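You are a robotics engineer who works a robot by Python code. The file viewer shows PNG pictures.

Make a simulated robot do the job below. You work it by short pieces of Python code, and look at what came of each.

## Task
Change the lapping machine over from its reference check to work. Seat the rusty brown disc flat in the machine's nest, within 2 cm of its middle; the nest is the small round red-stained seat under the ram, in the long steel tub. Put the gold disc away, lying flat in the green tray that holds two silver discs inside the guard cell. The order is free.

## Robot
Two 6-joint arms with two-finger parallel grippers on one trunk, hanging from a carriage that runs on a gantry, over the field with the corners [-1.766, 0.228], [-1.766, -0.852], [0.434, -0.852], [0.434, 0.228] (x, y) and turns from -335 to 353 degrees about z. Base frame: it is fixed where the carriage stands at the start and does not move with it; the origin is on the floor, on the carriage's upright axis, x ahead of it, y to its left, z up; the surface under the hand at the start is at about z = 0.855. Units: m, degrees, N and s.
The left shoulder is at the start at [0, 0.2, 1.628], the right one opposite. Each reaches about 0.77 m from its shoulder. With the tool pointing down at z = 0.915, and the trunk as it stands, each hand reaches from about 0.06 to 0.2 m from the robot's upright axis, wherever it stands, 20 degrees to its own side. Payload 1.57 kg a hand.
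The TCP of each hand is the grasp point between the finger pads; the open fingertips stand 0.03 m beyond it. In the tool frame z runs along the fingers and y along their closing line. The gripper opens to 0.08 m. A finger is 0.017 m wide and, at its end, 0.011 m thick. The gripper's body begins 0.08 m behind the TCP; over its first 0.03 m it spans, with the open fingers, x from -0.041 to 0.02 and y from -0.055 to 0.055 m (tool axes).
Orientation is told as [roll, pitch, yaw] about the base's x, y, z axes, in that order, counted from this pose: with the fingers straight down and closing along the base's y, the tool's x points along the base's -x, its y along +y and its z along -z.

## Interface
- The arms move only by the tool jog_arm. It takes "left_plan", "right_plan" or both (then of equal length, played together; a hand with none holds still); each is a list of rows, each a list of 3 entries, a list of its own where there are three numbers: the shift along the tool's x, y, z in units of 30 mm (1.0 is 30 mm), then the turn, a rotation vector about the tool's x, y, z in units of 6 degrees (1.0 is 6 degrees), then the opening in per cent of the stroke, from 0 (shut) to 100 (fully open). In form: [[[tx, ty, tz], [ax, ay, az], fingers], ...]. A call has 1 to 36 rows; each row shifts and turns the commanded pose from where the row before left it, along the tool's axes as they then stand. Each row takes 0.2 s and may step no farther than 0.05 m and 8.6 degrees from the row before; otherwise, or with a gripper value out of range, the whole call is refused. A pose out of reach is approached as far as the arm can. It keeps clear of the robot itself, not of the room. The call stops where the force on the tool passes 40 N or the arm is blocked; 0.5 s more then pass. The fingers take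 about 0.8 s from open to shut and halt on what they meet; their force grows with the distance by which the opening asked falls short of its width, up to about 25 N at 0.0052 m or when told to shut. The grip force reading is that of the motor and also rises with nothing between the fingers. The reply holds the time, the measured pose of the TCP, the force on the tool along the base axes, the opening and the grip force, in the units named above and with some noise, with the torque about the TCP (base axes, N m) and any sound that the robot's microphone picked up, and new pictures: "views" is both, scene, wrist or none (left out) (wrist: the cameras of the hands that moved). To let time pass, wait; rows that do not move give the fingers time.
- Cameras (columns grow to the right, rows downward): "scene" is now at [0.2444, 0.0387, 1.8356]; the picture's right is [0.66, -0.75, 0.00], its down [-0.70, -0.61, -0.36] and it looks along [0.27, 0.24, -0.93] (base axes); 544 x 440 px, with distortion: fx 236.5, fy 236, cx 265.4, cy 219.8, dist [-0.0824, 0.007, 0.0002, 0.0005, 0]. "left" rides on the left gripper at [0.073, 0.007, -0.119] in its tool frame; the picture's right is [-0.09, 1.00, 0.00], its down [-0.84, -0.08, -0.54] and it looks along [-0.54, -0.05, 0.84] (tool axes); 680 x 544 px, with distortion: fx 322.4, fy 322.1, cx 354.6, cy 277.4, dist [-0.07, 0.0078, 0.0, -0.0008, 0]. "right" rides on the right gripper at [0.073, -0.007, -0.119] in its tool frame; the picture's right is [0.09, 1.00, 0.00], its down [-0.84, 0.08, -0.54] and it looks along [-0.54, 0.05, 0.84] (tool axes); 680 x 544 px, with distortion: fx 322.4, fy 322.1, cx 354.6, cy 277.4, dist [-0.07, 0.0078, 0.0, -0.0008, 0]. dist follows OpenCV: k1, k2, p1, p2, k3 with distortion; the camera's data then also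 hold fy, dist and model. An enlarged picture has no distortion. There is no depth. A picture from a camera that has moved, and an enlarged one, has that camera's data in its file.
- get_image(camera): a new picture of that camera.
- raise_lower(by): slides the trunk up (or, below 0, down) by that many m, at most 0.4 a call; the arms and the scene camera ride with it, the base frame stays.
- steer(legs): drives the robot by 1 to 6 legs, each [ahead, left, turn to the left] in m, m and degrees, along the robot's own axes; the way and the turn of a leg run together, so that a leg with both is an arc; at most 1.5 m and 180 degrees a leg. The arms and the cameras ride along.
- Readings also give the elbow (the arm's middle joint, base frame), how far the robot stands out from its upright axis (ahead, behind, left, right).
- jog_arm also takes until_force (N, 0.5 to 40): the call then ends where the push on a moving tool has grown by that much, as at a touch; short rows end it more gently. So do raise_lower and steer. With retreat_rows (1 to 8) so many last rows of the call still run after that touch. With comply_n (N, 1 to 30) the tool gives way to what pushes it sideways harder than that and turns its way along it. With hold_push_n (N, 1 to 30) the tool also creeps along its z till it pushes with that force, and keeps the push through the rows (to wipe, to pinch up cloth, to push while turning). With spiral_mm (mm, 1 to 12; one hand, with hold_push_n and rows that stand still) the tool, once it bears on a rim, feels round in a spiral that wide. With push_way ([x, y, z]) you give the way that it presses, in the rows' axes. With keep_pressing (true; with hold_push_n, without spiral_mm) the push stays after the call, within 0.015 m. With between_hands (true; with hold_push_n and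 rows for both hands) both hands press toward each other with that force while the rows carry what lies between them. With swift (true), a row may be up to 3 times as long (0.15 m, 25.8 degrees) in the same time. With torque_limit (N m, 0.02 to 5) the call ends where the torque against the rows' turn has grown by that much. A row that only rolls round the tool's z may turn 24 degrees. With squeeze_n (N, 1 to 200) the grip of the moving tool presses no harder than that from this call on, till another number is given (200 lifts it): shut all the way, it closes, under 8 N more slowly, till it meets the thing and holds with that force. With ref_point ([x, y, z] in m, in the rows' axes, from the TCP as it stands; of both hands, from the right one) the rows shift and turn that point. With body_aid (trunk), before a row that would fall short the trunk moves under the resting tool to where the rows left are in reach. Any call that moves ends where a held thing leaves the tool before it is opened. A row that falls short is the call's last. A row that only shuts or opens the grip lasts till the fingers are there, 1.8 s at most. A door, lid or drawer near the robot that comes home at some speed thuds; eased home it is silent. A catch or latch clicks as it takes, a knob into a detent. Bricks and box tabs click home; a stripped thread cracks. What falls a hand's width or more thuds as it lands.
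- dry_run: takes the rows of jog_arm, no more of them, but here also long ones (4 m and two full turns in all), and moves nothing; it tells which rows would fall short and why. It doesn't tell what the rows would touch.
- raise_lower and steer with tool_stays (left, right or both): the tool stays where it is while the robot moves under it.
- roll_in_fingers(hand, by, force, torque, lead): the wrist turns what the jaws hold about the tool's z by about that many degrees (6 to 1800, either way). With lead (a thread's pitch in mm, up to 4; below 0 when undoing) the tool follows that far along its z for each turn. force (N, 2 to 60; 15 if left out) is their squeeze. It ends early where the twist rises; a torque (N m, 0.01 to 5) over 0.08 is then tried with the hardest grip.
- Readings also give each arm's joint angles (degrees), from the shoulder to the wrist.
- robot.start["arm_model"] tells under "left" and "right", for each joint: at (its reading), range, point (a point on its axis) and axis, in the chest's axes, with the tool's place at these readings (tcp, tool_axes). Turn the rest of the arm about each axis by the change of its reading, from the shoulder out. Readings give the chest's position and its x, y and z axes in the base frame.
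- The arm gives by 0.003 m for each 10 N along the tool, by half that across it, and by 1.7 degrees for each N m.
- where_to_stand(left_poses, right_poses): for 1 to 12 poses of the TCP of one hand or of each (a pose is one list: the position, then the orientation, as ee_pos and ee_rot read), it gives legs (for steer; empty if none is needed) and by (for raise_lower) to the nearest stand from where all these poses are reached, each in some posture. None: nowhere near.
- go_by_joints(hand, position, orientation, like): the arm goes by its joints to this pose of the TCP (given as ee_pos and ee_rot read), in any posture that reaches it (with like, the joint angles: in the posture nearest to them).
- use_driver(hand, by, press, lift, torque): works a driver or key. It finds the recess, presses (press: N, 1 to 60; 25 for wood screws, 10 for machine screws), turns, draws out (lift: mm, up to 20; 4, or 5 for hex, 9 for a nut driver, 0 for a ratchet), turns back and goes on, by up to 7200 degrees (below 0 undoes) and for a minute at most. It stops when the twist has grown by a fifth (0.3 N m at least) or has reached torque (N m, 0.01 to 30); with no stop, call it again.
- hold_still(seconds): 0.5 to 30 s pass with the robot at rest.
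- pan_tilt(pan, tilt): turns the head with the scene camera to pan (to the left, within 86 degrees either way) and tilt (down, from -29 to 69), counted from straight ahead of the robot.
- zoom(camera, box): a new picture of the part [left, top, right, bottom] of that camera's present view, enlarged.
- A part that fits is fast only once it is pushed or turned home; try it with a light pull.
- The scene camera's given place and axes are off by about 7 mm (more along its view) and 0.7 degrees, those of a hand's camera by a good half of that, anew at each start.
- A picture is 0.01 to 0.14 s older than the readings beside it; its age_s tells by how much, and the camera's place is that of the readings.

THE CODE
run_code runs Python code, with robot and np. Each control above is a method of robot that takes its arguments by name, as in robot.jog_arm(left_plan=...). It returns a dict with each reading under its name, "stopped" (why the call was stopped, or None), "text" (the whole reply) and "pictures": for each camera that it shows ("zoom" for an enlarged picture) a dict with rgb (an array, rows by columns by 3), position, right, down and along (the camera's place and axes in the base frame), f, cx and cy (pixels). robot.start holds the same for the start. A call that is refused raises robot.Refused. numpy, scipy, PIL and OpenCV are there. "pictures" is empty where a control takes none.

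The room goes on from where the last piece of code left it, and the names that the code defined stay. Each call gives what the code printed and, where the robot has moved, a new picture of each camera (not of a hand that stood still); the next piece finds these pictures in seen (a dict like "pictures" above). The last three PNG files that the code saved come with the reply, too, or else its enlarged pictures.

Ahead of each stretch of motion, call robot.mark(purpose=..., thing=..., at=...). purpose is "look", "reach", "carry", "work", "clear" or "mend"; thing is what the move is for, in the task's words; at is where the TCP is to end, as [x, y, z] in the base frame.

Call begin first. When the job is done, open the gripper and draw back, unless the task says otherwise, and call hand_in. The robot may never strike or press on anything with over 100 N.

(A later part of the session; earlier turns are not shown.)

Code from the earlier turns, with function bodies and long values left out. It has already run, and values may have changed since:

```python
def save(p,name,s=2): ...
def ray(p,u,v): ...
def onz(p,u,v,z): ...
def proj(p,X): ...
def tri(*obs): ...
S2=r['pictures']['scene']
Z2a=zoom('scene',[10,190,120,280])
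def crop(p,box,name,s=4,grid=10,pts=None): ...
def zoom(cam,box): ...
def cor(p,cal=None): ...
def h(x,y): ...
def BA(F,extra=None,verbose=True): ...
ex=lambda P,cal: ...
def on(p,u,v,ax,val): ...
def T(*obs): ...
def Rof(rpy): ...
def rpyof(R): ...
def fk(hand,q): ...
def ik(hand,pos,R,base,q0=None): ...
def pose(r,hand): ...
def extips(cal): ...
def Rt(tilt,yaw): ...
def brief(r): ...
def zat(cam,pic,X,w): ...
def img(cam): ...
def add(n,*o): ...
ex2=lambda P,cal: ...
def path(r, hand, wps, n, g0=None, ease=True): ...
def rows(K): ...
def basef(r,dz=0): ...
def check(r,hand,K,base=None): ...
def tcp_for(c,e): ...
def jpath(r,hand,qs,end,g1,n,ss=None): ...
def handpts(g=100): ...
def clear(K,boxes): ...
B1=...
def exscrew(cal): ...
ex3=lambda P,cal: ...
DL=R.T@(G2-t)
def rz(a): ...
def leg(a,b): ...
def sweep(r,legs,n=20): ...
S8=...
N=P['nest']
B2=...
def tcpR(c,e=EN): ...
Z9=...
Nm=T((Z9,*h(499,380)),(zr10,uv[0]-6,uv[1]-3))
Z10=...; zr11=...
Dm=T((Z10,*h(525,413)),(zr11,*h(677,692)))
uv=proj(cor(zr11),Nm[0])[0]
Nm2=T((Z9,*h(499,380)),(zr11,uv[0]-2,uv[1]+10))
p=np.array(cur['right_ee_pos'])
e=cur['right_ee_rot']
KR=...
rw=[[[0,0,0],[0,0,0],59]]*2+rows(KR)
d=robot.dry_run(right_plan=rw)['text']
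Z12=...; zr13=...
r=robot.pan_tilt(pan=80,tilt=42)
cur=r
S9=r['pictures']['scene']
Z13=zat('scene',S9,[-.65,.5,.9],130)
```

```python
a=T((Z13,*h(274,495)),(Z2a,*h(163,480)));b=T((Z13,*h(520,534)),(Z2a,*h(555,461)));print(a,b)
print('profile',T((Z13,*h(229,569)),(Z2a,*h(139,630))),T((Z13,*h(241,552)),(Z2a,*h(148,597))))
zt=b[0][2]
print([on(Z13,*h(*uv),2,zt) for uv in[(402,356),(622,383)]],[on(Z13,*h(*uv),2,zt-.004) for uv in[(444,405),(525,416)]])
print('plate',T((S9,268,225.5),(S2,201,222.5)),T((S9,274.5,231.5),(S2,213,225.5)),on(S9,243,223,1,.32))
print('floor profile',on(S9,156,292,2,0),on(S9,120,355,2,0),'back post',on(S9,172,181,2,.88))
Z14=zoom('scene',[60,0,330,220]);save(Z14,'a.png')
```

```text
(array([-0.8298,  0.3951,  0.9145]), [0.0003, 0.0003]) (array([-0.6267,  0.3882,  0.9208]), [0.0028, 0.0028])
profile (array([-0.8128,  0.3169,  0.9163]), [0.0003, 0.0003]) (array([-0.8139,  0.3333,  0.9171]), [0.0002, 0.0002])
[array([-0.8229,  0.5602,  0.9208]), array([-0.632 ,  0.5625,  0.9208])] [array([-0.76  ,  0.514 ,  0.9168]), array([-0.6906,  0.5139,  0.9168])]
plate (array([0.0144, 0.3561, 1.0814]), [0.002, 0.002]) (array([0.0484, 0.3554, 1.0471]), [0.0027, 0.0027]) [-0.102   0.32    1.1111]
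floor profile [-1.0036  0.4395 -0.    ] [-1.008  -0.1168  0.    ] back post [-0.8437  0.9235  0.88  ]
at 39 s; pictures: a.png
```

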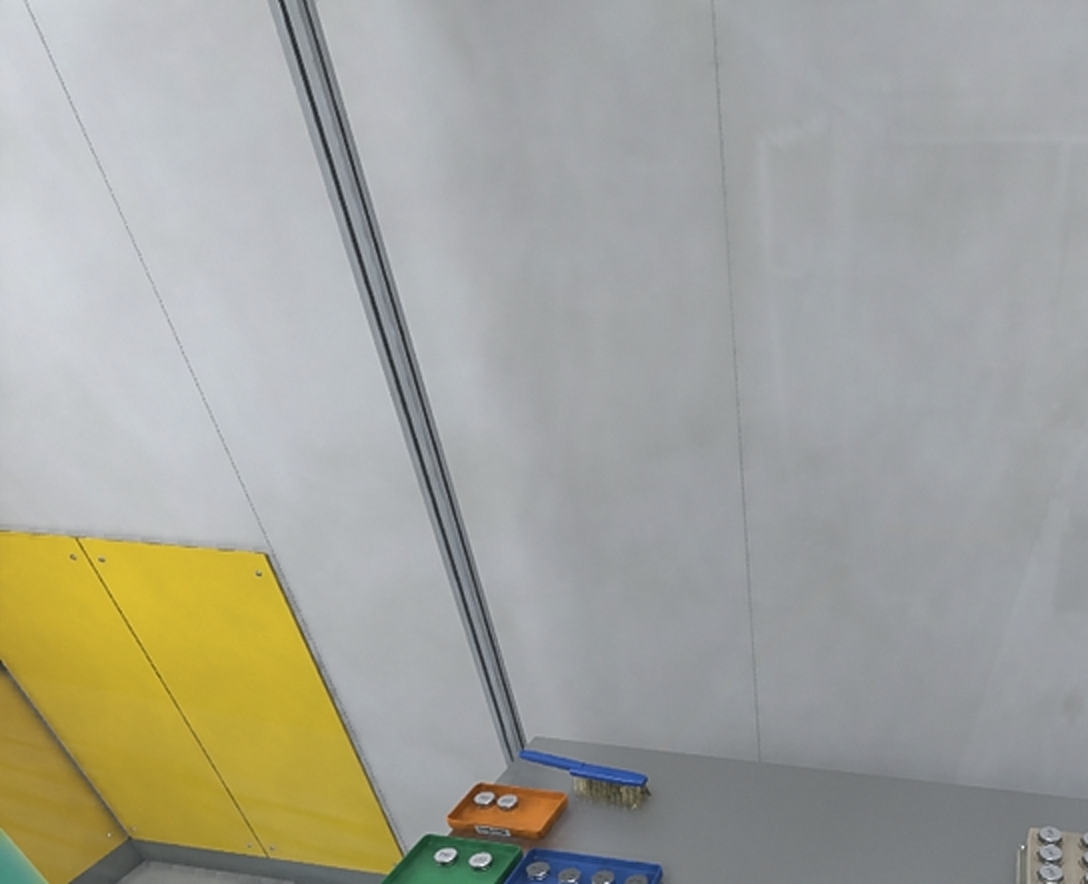

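```python
b=basef(cur);t,R=pose(cur,'left');loc=rz(-b[2])@(t+R@DL-[b[0],b[1],0]);TG=np.array([-.725,.452,0])
s=TG-rz(80)@loc;l2=leg(b,(s[0],s[1],80));Bs,Ks=sweep(cur,[l2],30);print(l2,Bs[-1])
B3={'tub':B1['tub'],'c1':B2['c1'],'orange':([.46,-.58,.9],[.6,-.36,1.32]),'plate':([-.13,.33,.9],[.06,.37,1.11]),'celltable':([-.85,.27,0],[.6,1,.94]),'rack':([.25,.28,.9],[.6,.9,1.3])}
cl=[clear(Ks[k],B3) for k in Ks];print(cl)
if min(v[0] for c in cl for v in c.values())>.04:
    robot.mark(purpose='carry',thing='the gold disc, to the green tray',at=[-.725,.442,.926])
    robot.pan_tilt(pan=30,tilt=66)
    r=robot.steer(legs=[l2]);brief(r);cur=r;S10=r['pictures']['scene'];S10['cam']='scene'
    Z15=zat('scene',S10,[-.725,.47,.91],100);save(Z15,'a.png');L10=img('left')
```

```text
[0.2042299449471429, 0.8686886561831919, 59.10729548429494] [-0.5445  0.0524 80.    ]
[{'tub': (0.178, 0), 'c1': (0.446, 0), 'orange': (0.253, 0), 'plate': (0.091, 16), 'celltable': (0.055, 29), 'rack': (0.307, 9)}, {'tub': (0.057, 1), 'c1': (0.084, 2), 'orange': (0.119, 4), 'plate': (0.077, 29), 'celltable': (0.163, 29), 'rack': (0.291, 22)}]
time_s 45.2
stopped None
robot x, y, heading [-0.538, 0.0491, 79.9]
chest position [-0.5373, 0.0476, 1.6277]
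left_ee_pos [-0.716, 0.4382, 1.0254]
left_ee_rot [0.3, -36.4, 86.8]
left_force [-0.5, 0.9, -1.0]
left_grip_width 0.0387
left_finger_force 24.7
left_joint angles [7.2, -3.4, 0.0, 72.1, -0.4, -32.4, 0.2]
right_ee_pos [-0.218, 0.2618, 1.1316]
right_ee_rot [-0.2, -42.1, 64.9]
right_force [-0.6, 0.2, 0.7]
right_grip_width 0.0593
right_finger_force 0.0
right_joint angles [17.2, -26.6, 0.0, 114.1, 1.9, -45.4, -3.0]
>> cut short: leg 1
at 45 s; pictures: scene, right, left, a.png
```

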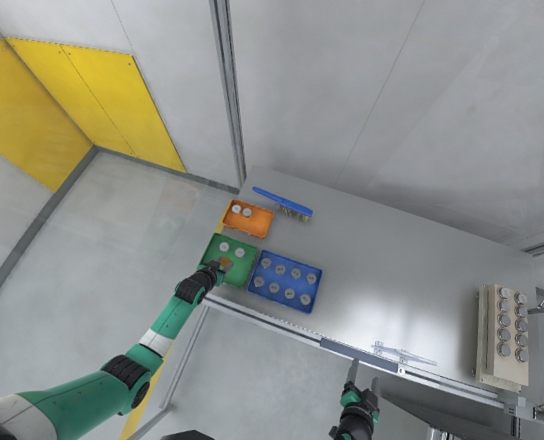

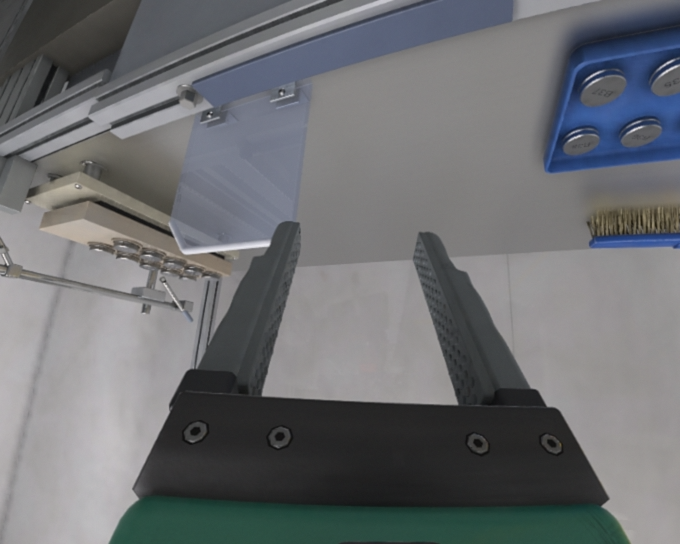

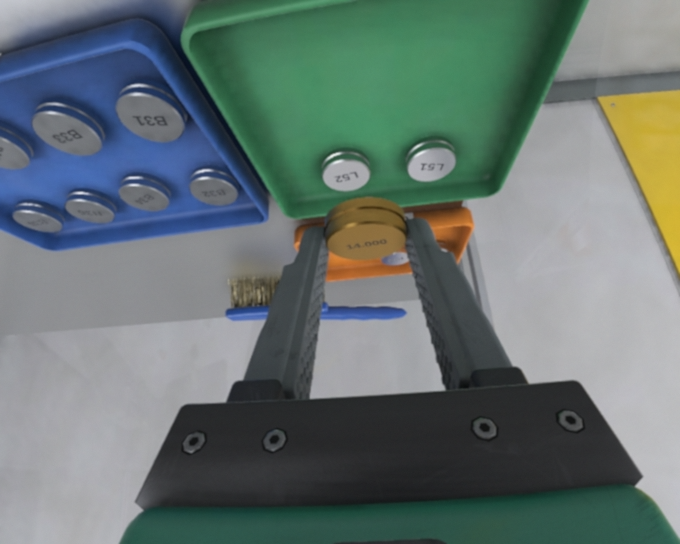

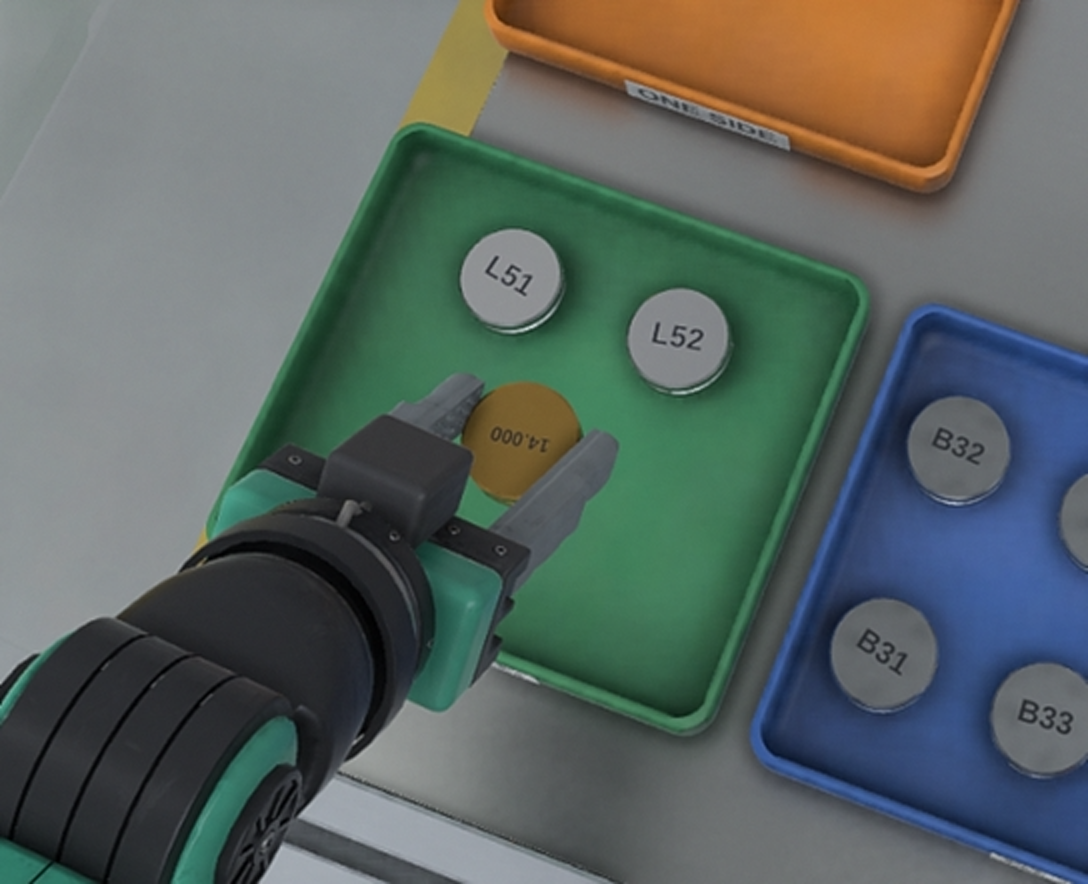

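```python
a=T((Z15,*h(510,277)),(Z13,*h(444,405)),(L10,432,166));b=T((Z15,*h(678,338)),(Z13,*h(525,416)),(L10,346.5,177));c=T((Z15,*h(703,725)),(Z13,*h(520,534)),(L10,187,33));print(a,b,c)
t,R=pose(cur,'left');D=t+R@DL;print(D,T((Z15,*h(521,440)),(L10,366.5,245)))
ztop=(a[0][2]+b[0][2])/2;drop=D[2]-ztop;print(drop)
if .08<drop<.115 and min(np.linalg.norm((D-x[0])[:2]) for x in(a,b))>.06 and D[1]-c[0][1]>.045:
    r=robot.raise_lower(by=-round(drop-.012,3));brief(r);cur=r
    if not r['stopped']:
        t,R=pose(cur,'left');D=t+R@DL
        KL=path(cur,'left',[(t+[0,0,ztop-D[2]-.004],[0,-36.2,cur['left_ee_rot'][2]],0)],8,g0=0,ease=False)
        r=robot.jog_arm(left_plan=rows(KL),until_force=2.5);brief(r);cur=r;t,R=pose(cur,'left');print(t+R@DL)
        save(zoom('left',[240,140,490,340]),'a.png',1.5)
```

```text
(array([-0.7699,  0.5245,  0.9069]), [0.0005, 0.0003, 0.0008]) (array([-0.6997,  0.5244,  0.9071]), [0.0006, 0.0005, 0.0011]) (array([-0.6364,  0.3972,  0.9055]), [0.0026, 0.0026, 0.0015])
[-0.7153  0.4491  1.0088] (array([-0.7159,  0.4489,  1.0097]), [0.0007, 0.0007])
0.1018373803298287
time_s 46.9
stopped None
robot x, y, heading [-0.5382, 0.0492, 79.9]
chest position [-0.5376, 0.0478, 1.5391]
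left_ee_pos [-0.7166, 0.4374, 0.9365]
left_ee_rot [0.3, -36.4, 86.8]
left_force [-0.9, -0.1, -1.9]
left_grip_width 0.0387
left_finger_force 25.2
left_joint angles [7.2, -3.5, 0.0, 72.3, -0.5, -32.6, 0.3]
right_ee_pos [-0.2187, 0.2611, 1.0418]
right_ee_rot [-0.2, -42.1, 64.9]
right_force [0.1, 0.6, -0.2]
right_grip_width 0.0593
right_finger_force 0.0
right_joint angles [17.3, -26.6, 0.0, 114.1, 2.1, -45.4, -3.2]
time_s 49.0
stopped stopped in row 8 (left hand): the force on the tool changed by as much as was asked; the commanded pose now lies on the row's line, as far along as the tool got
robot x, y, heading [-0.5382, 0.0492, 79.9]
chest position [-0.5377, 0.0478, 1.5391]
left_ee_pos [-0.7171, 0.437, 0.9234]
left_ee_rot [0.3, -36.4, 86.8]
left_force [-0.6, -0.4, -0.5]
left_grip_width 0.0387
left_finger_force 25.0
left_joint angles [7.1, -2.0, 0.0, 67.0, -0.6, -28.8, 0.5]
right_ee_pos [-0.2188, 0.2612, 1.0415]
right_ee_rot [-0.2, -42.1, 64.9]
right_force [-0.2, 0.8, 0.2]
right_grip_width 0.0593
right_finger_force 0.1
right_joint angles [17.3, -26.6, 0.0, 114.0, 2.1, -45.4, -3.2]
>> left joints allow a turn about the tool's z of: [170.0, -170.0]
>> stopped in row 8 (left hand): the force on the tool changed by as much as was asked; the commanded pose now lies on the row's line, as far along as the tool got
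[-0.7164  0.4479  0.9068]
at 49 s; pictures: scene, right, left, a.png
```

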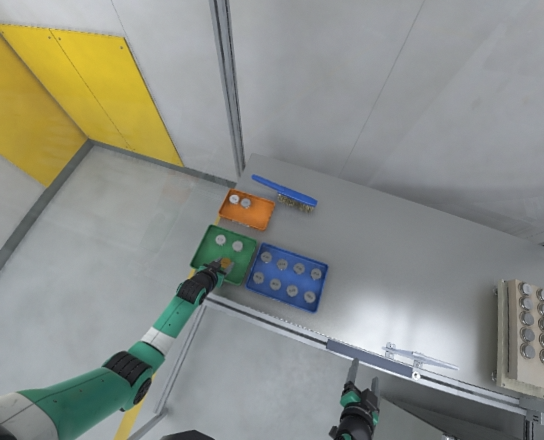

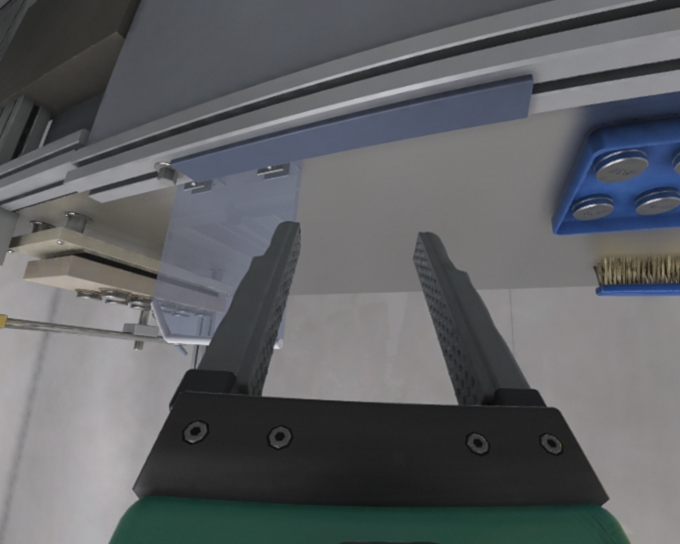

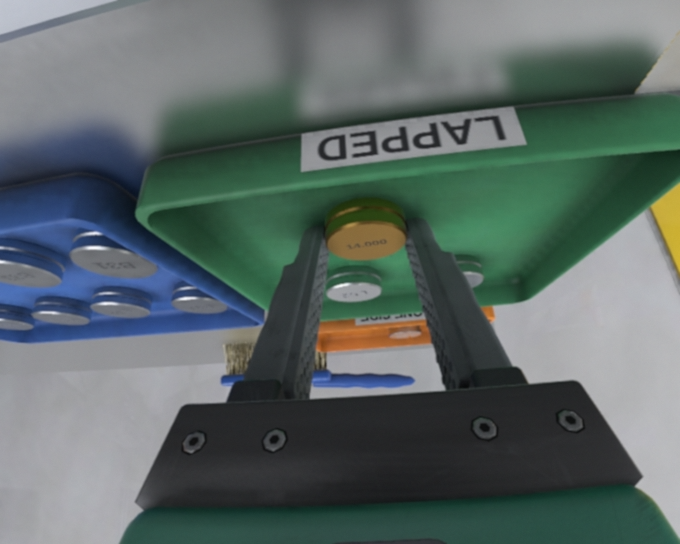

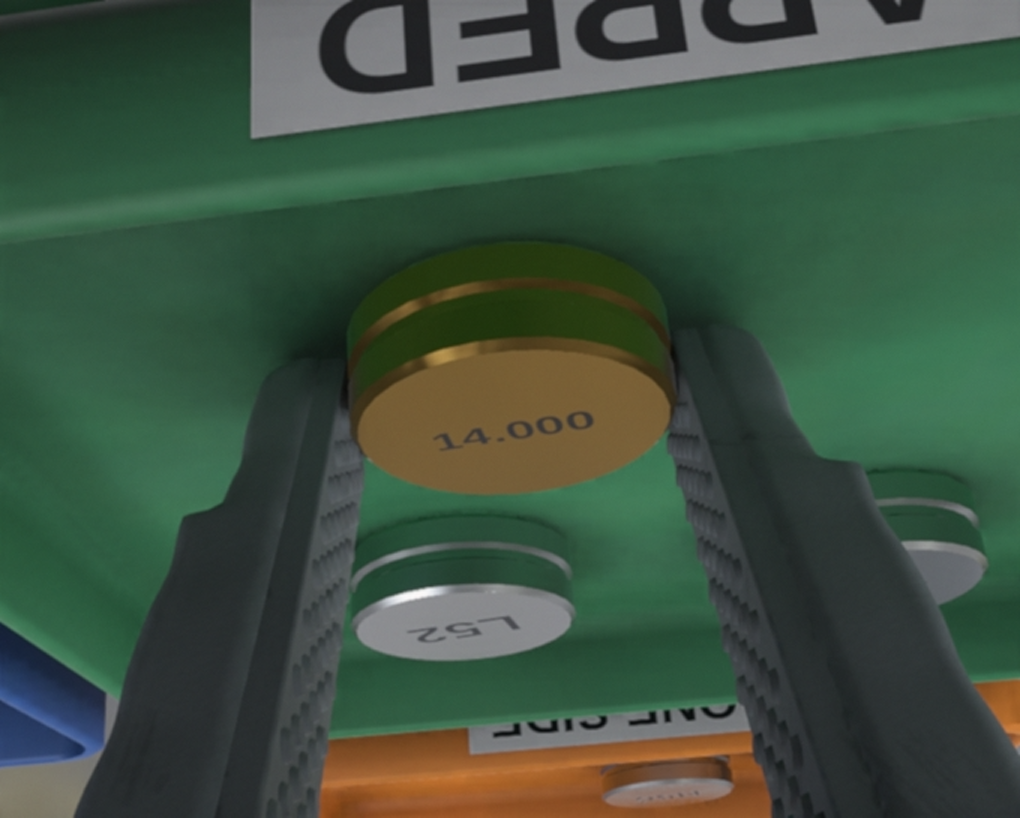

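```python
p=np.array(cur['left_ee_pos']);e=cur['left_ee_rot']
KL=path(cur,'left',[(p+[0,-.02,.04],e,90),(p+[-.005,-.11,.115],[0,-39,e[2]],100)],7,g0=72)
rw=[[[0,0,0],[0,0,0],72]]+rows(KL);d=robot.dry_run(left_plan=rw)['text'];print(d)
if 'every row' in d:
    robot.mark(purpose='clear',thing='the gold disc',at=KL[-1,:3].tolist())
    r=robot.jog_arm(left_plan=rw);brief(r);cur=r
    S11=img('scene');L11=img('left');save(zat('scene',S11,[-.70,.48,.91],130),'a.png');save(zat('left',L11,[-.716,.46,.907],200),'b.png',1.5)
```

```text
every row is in reach
time_s 51.3
stopped None
robot x, y, heading [-0.5382, 0.0492, 79.9]
chest position [-0.5376, 0.0478, 1.5391]
left_ee_pos [-0.7212, 0.3274, 1.0404]
left_ee_rot [-0.3, -38.7, 86.8]
left_force [0.4, 0.1, -0.4]
left_grip_width 0.079
left_finger_force 0.0
left_joint angles [7.7, -31.2, 0.0, 118.0, 0.9, -48.1, -1.2]
right_ee_pos [-0.2187, 0.2612, 1.0415]
right_ee_rot [-0.2, -42.1, 64.9]
right_force [-0.3, -1.0, -0.2]
right_grip_width 0.0593
right_finger_force 0.1
right_joint angles [17.3, -26.6, 0.0, 114.0, 2.1, -45.4, -3.2]
>> left joints allow a turn about the tool's z of: [170.0, -170.0]
at 51 s; pictures: scene, left, a.png, b.png
```

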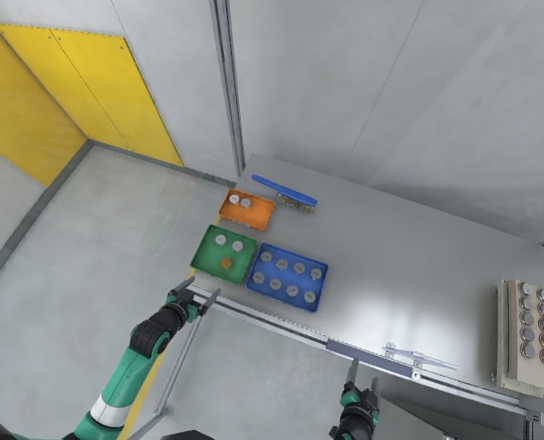

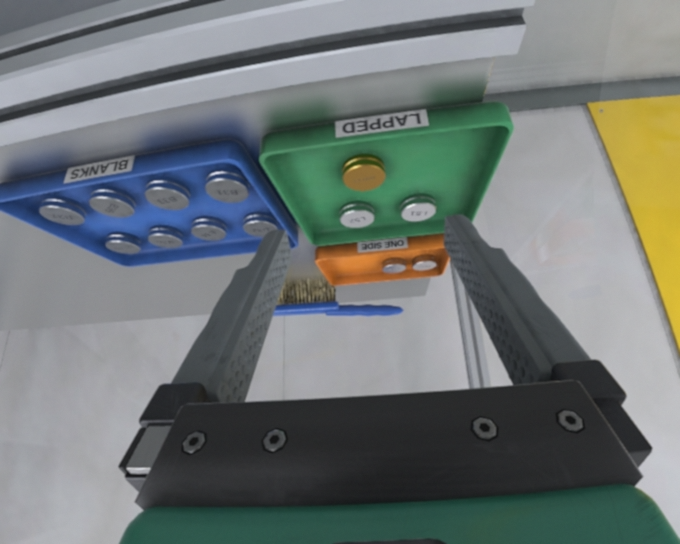

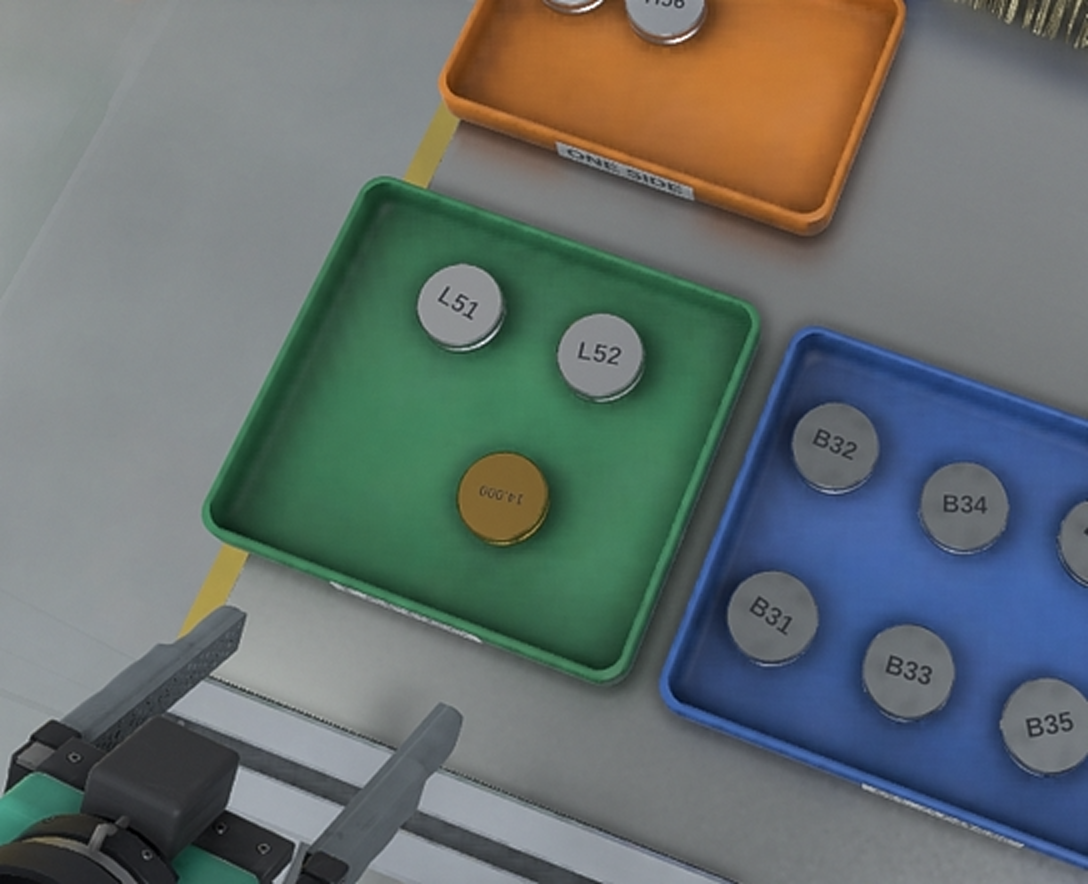

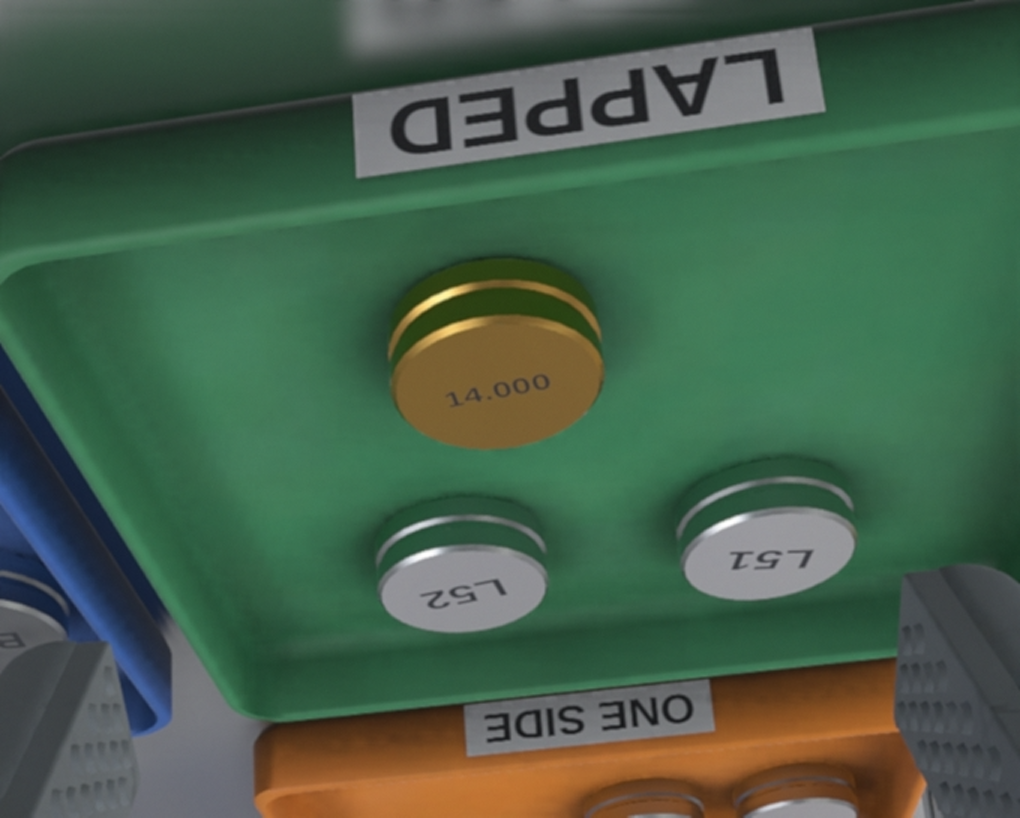

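Request:
hand_in()

```text
Handed in.
```

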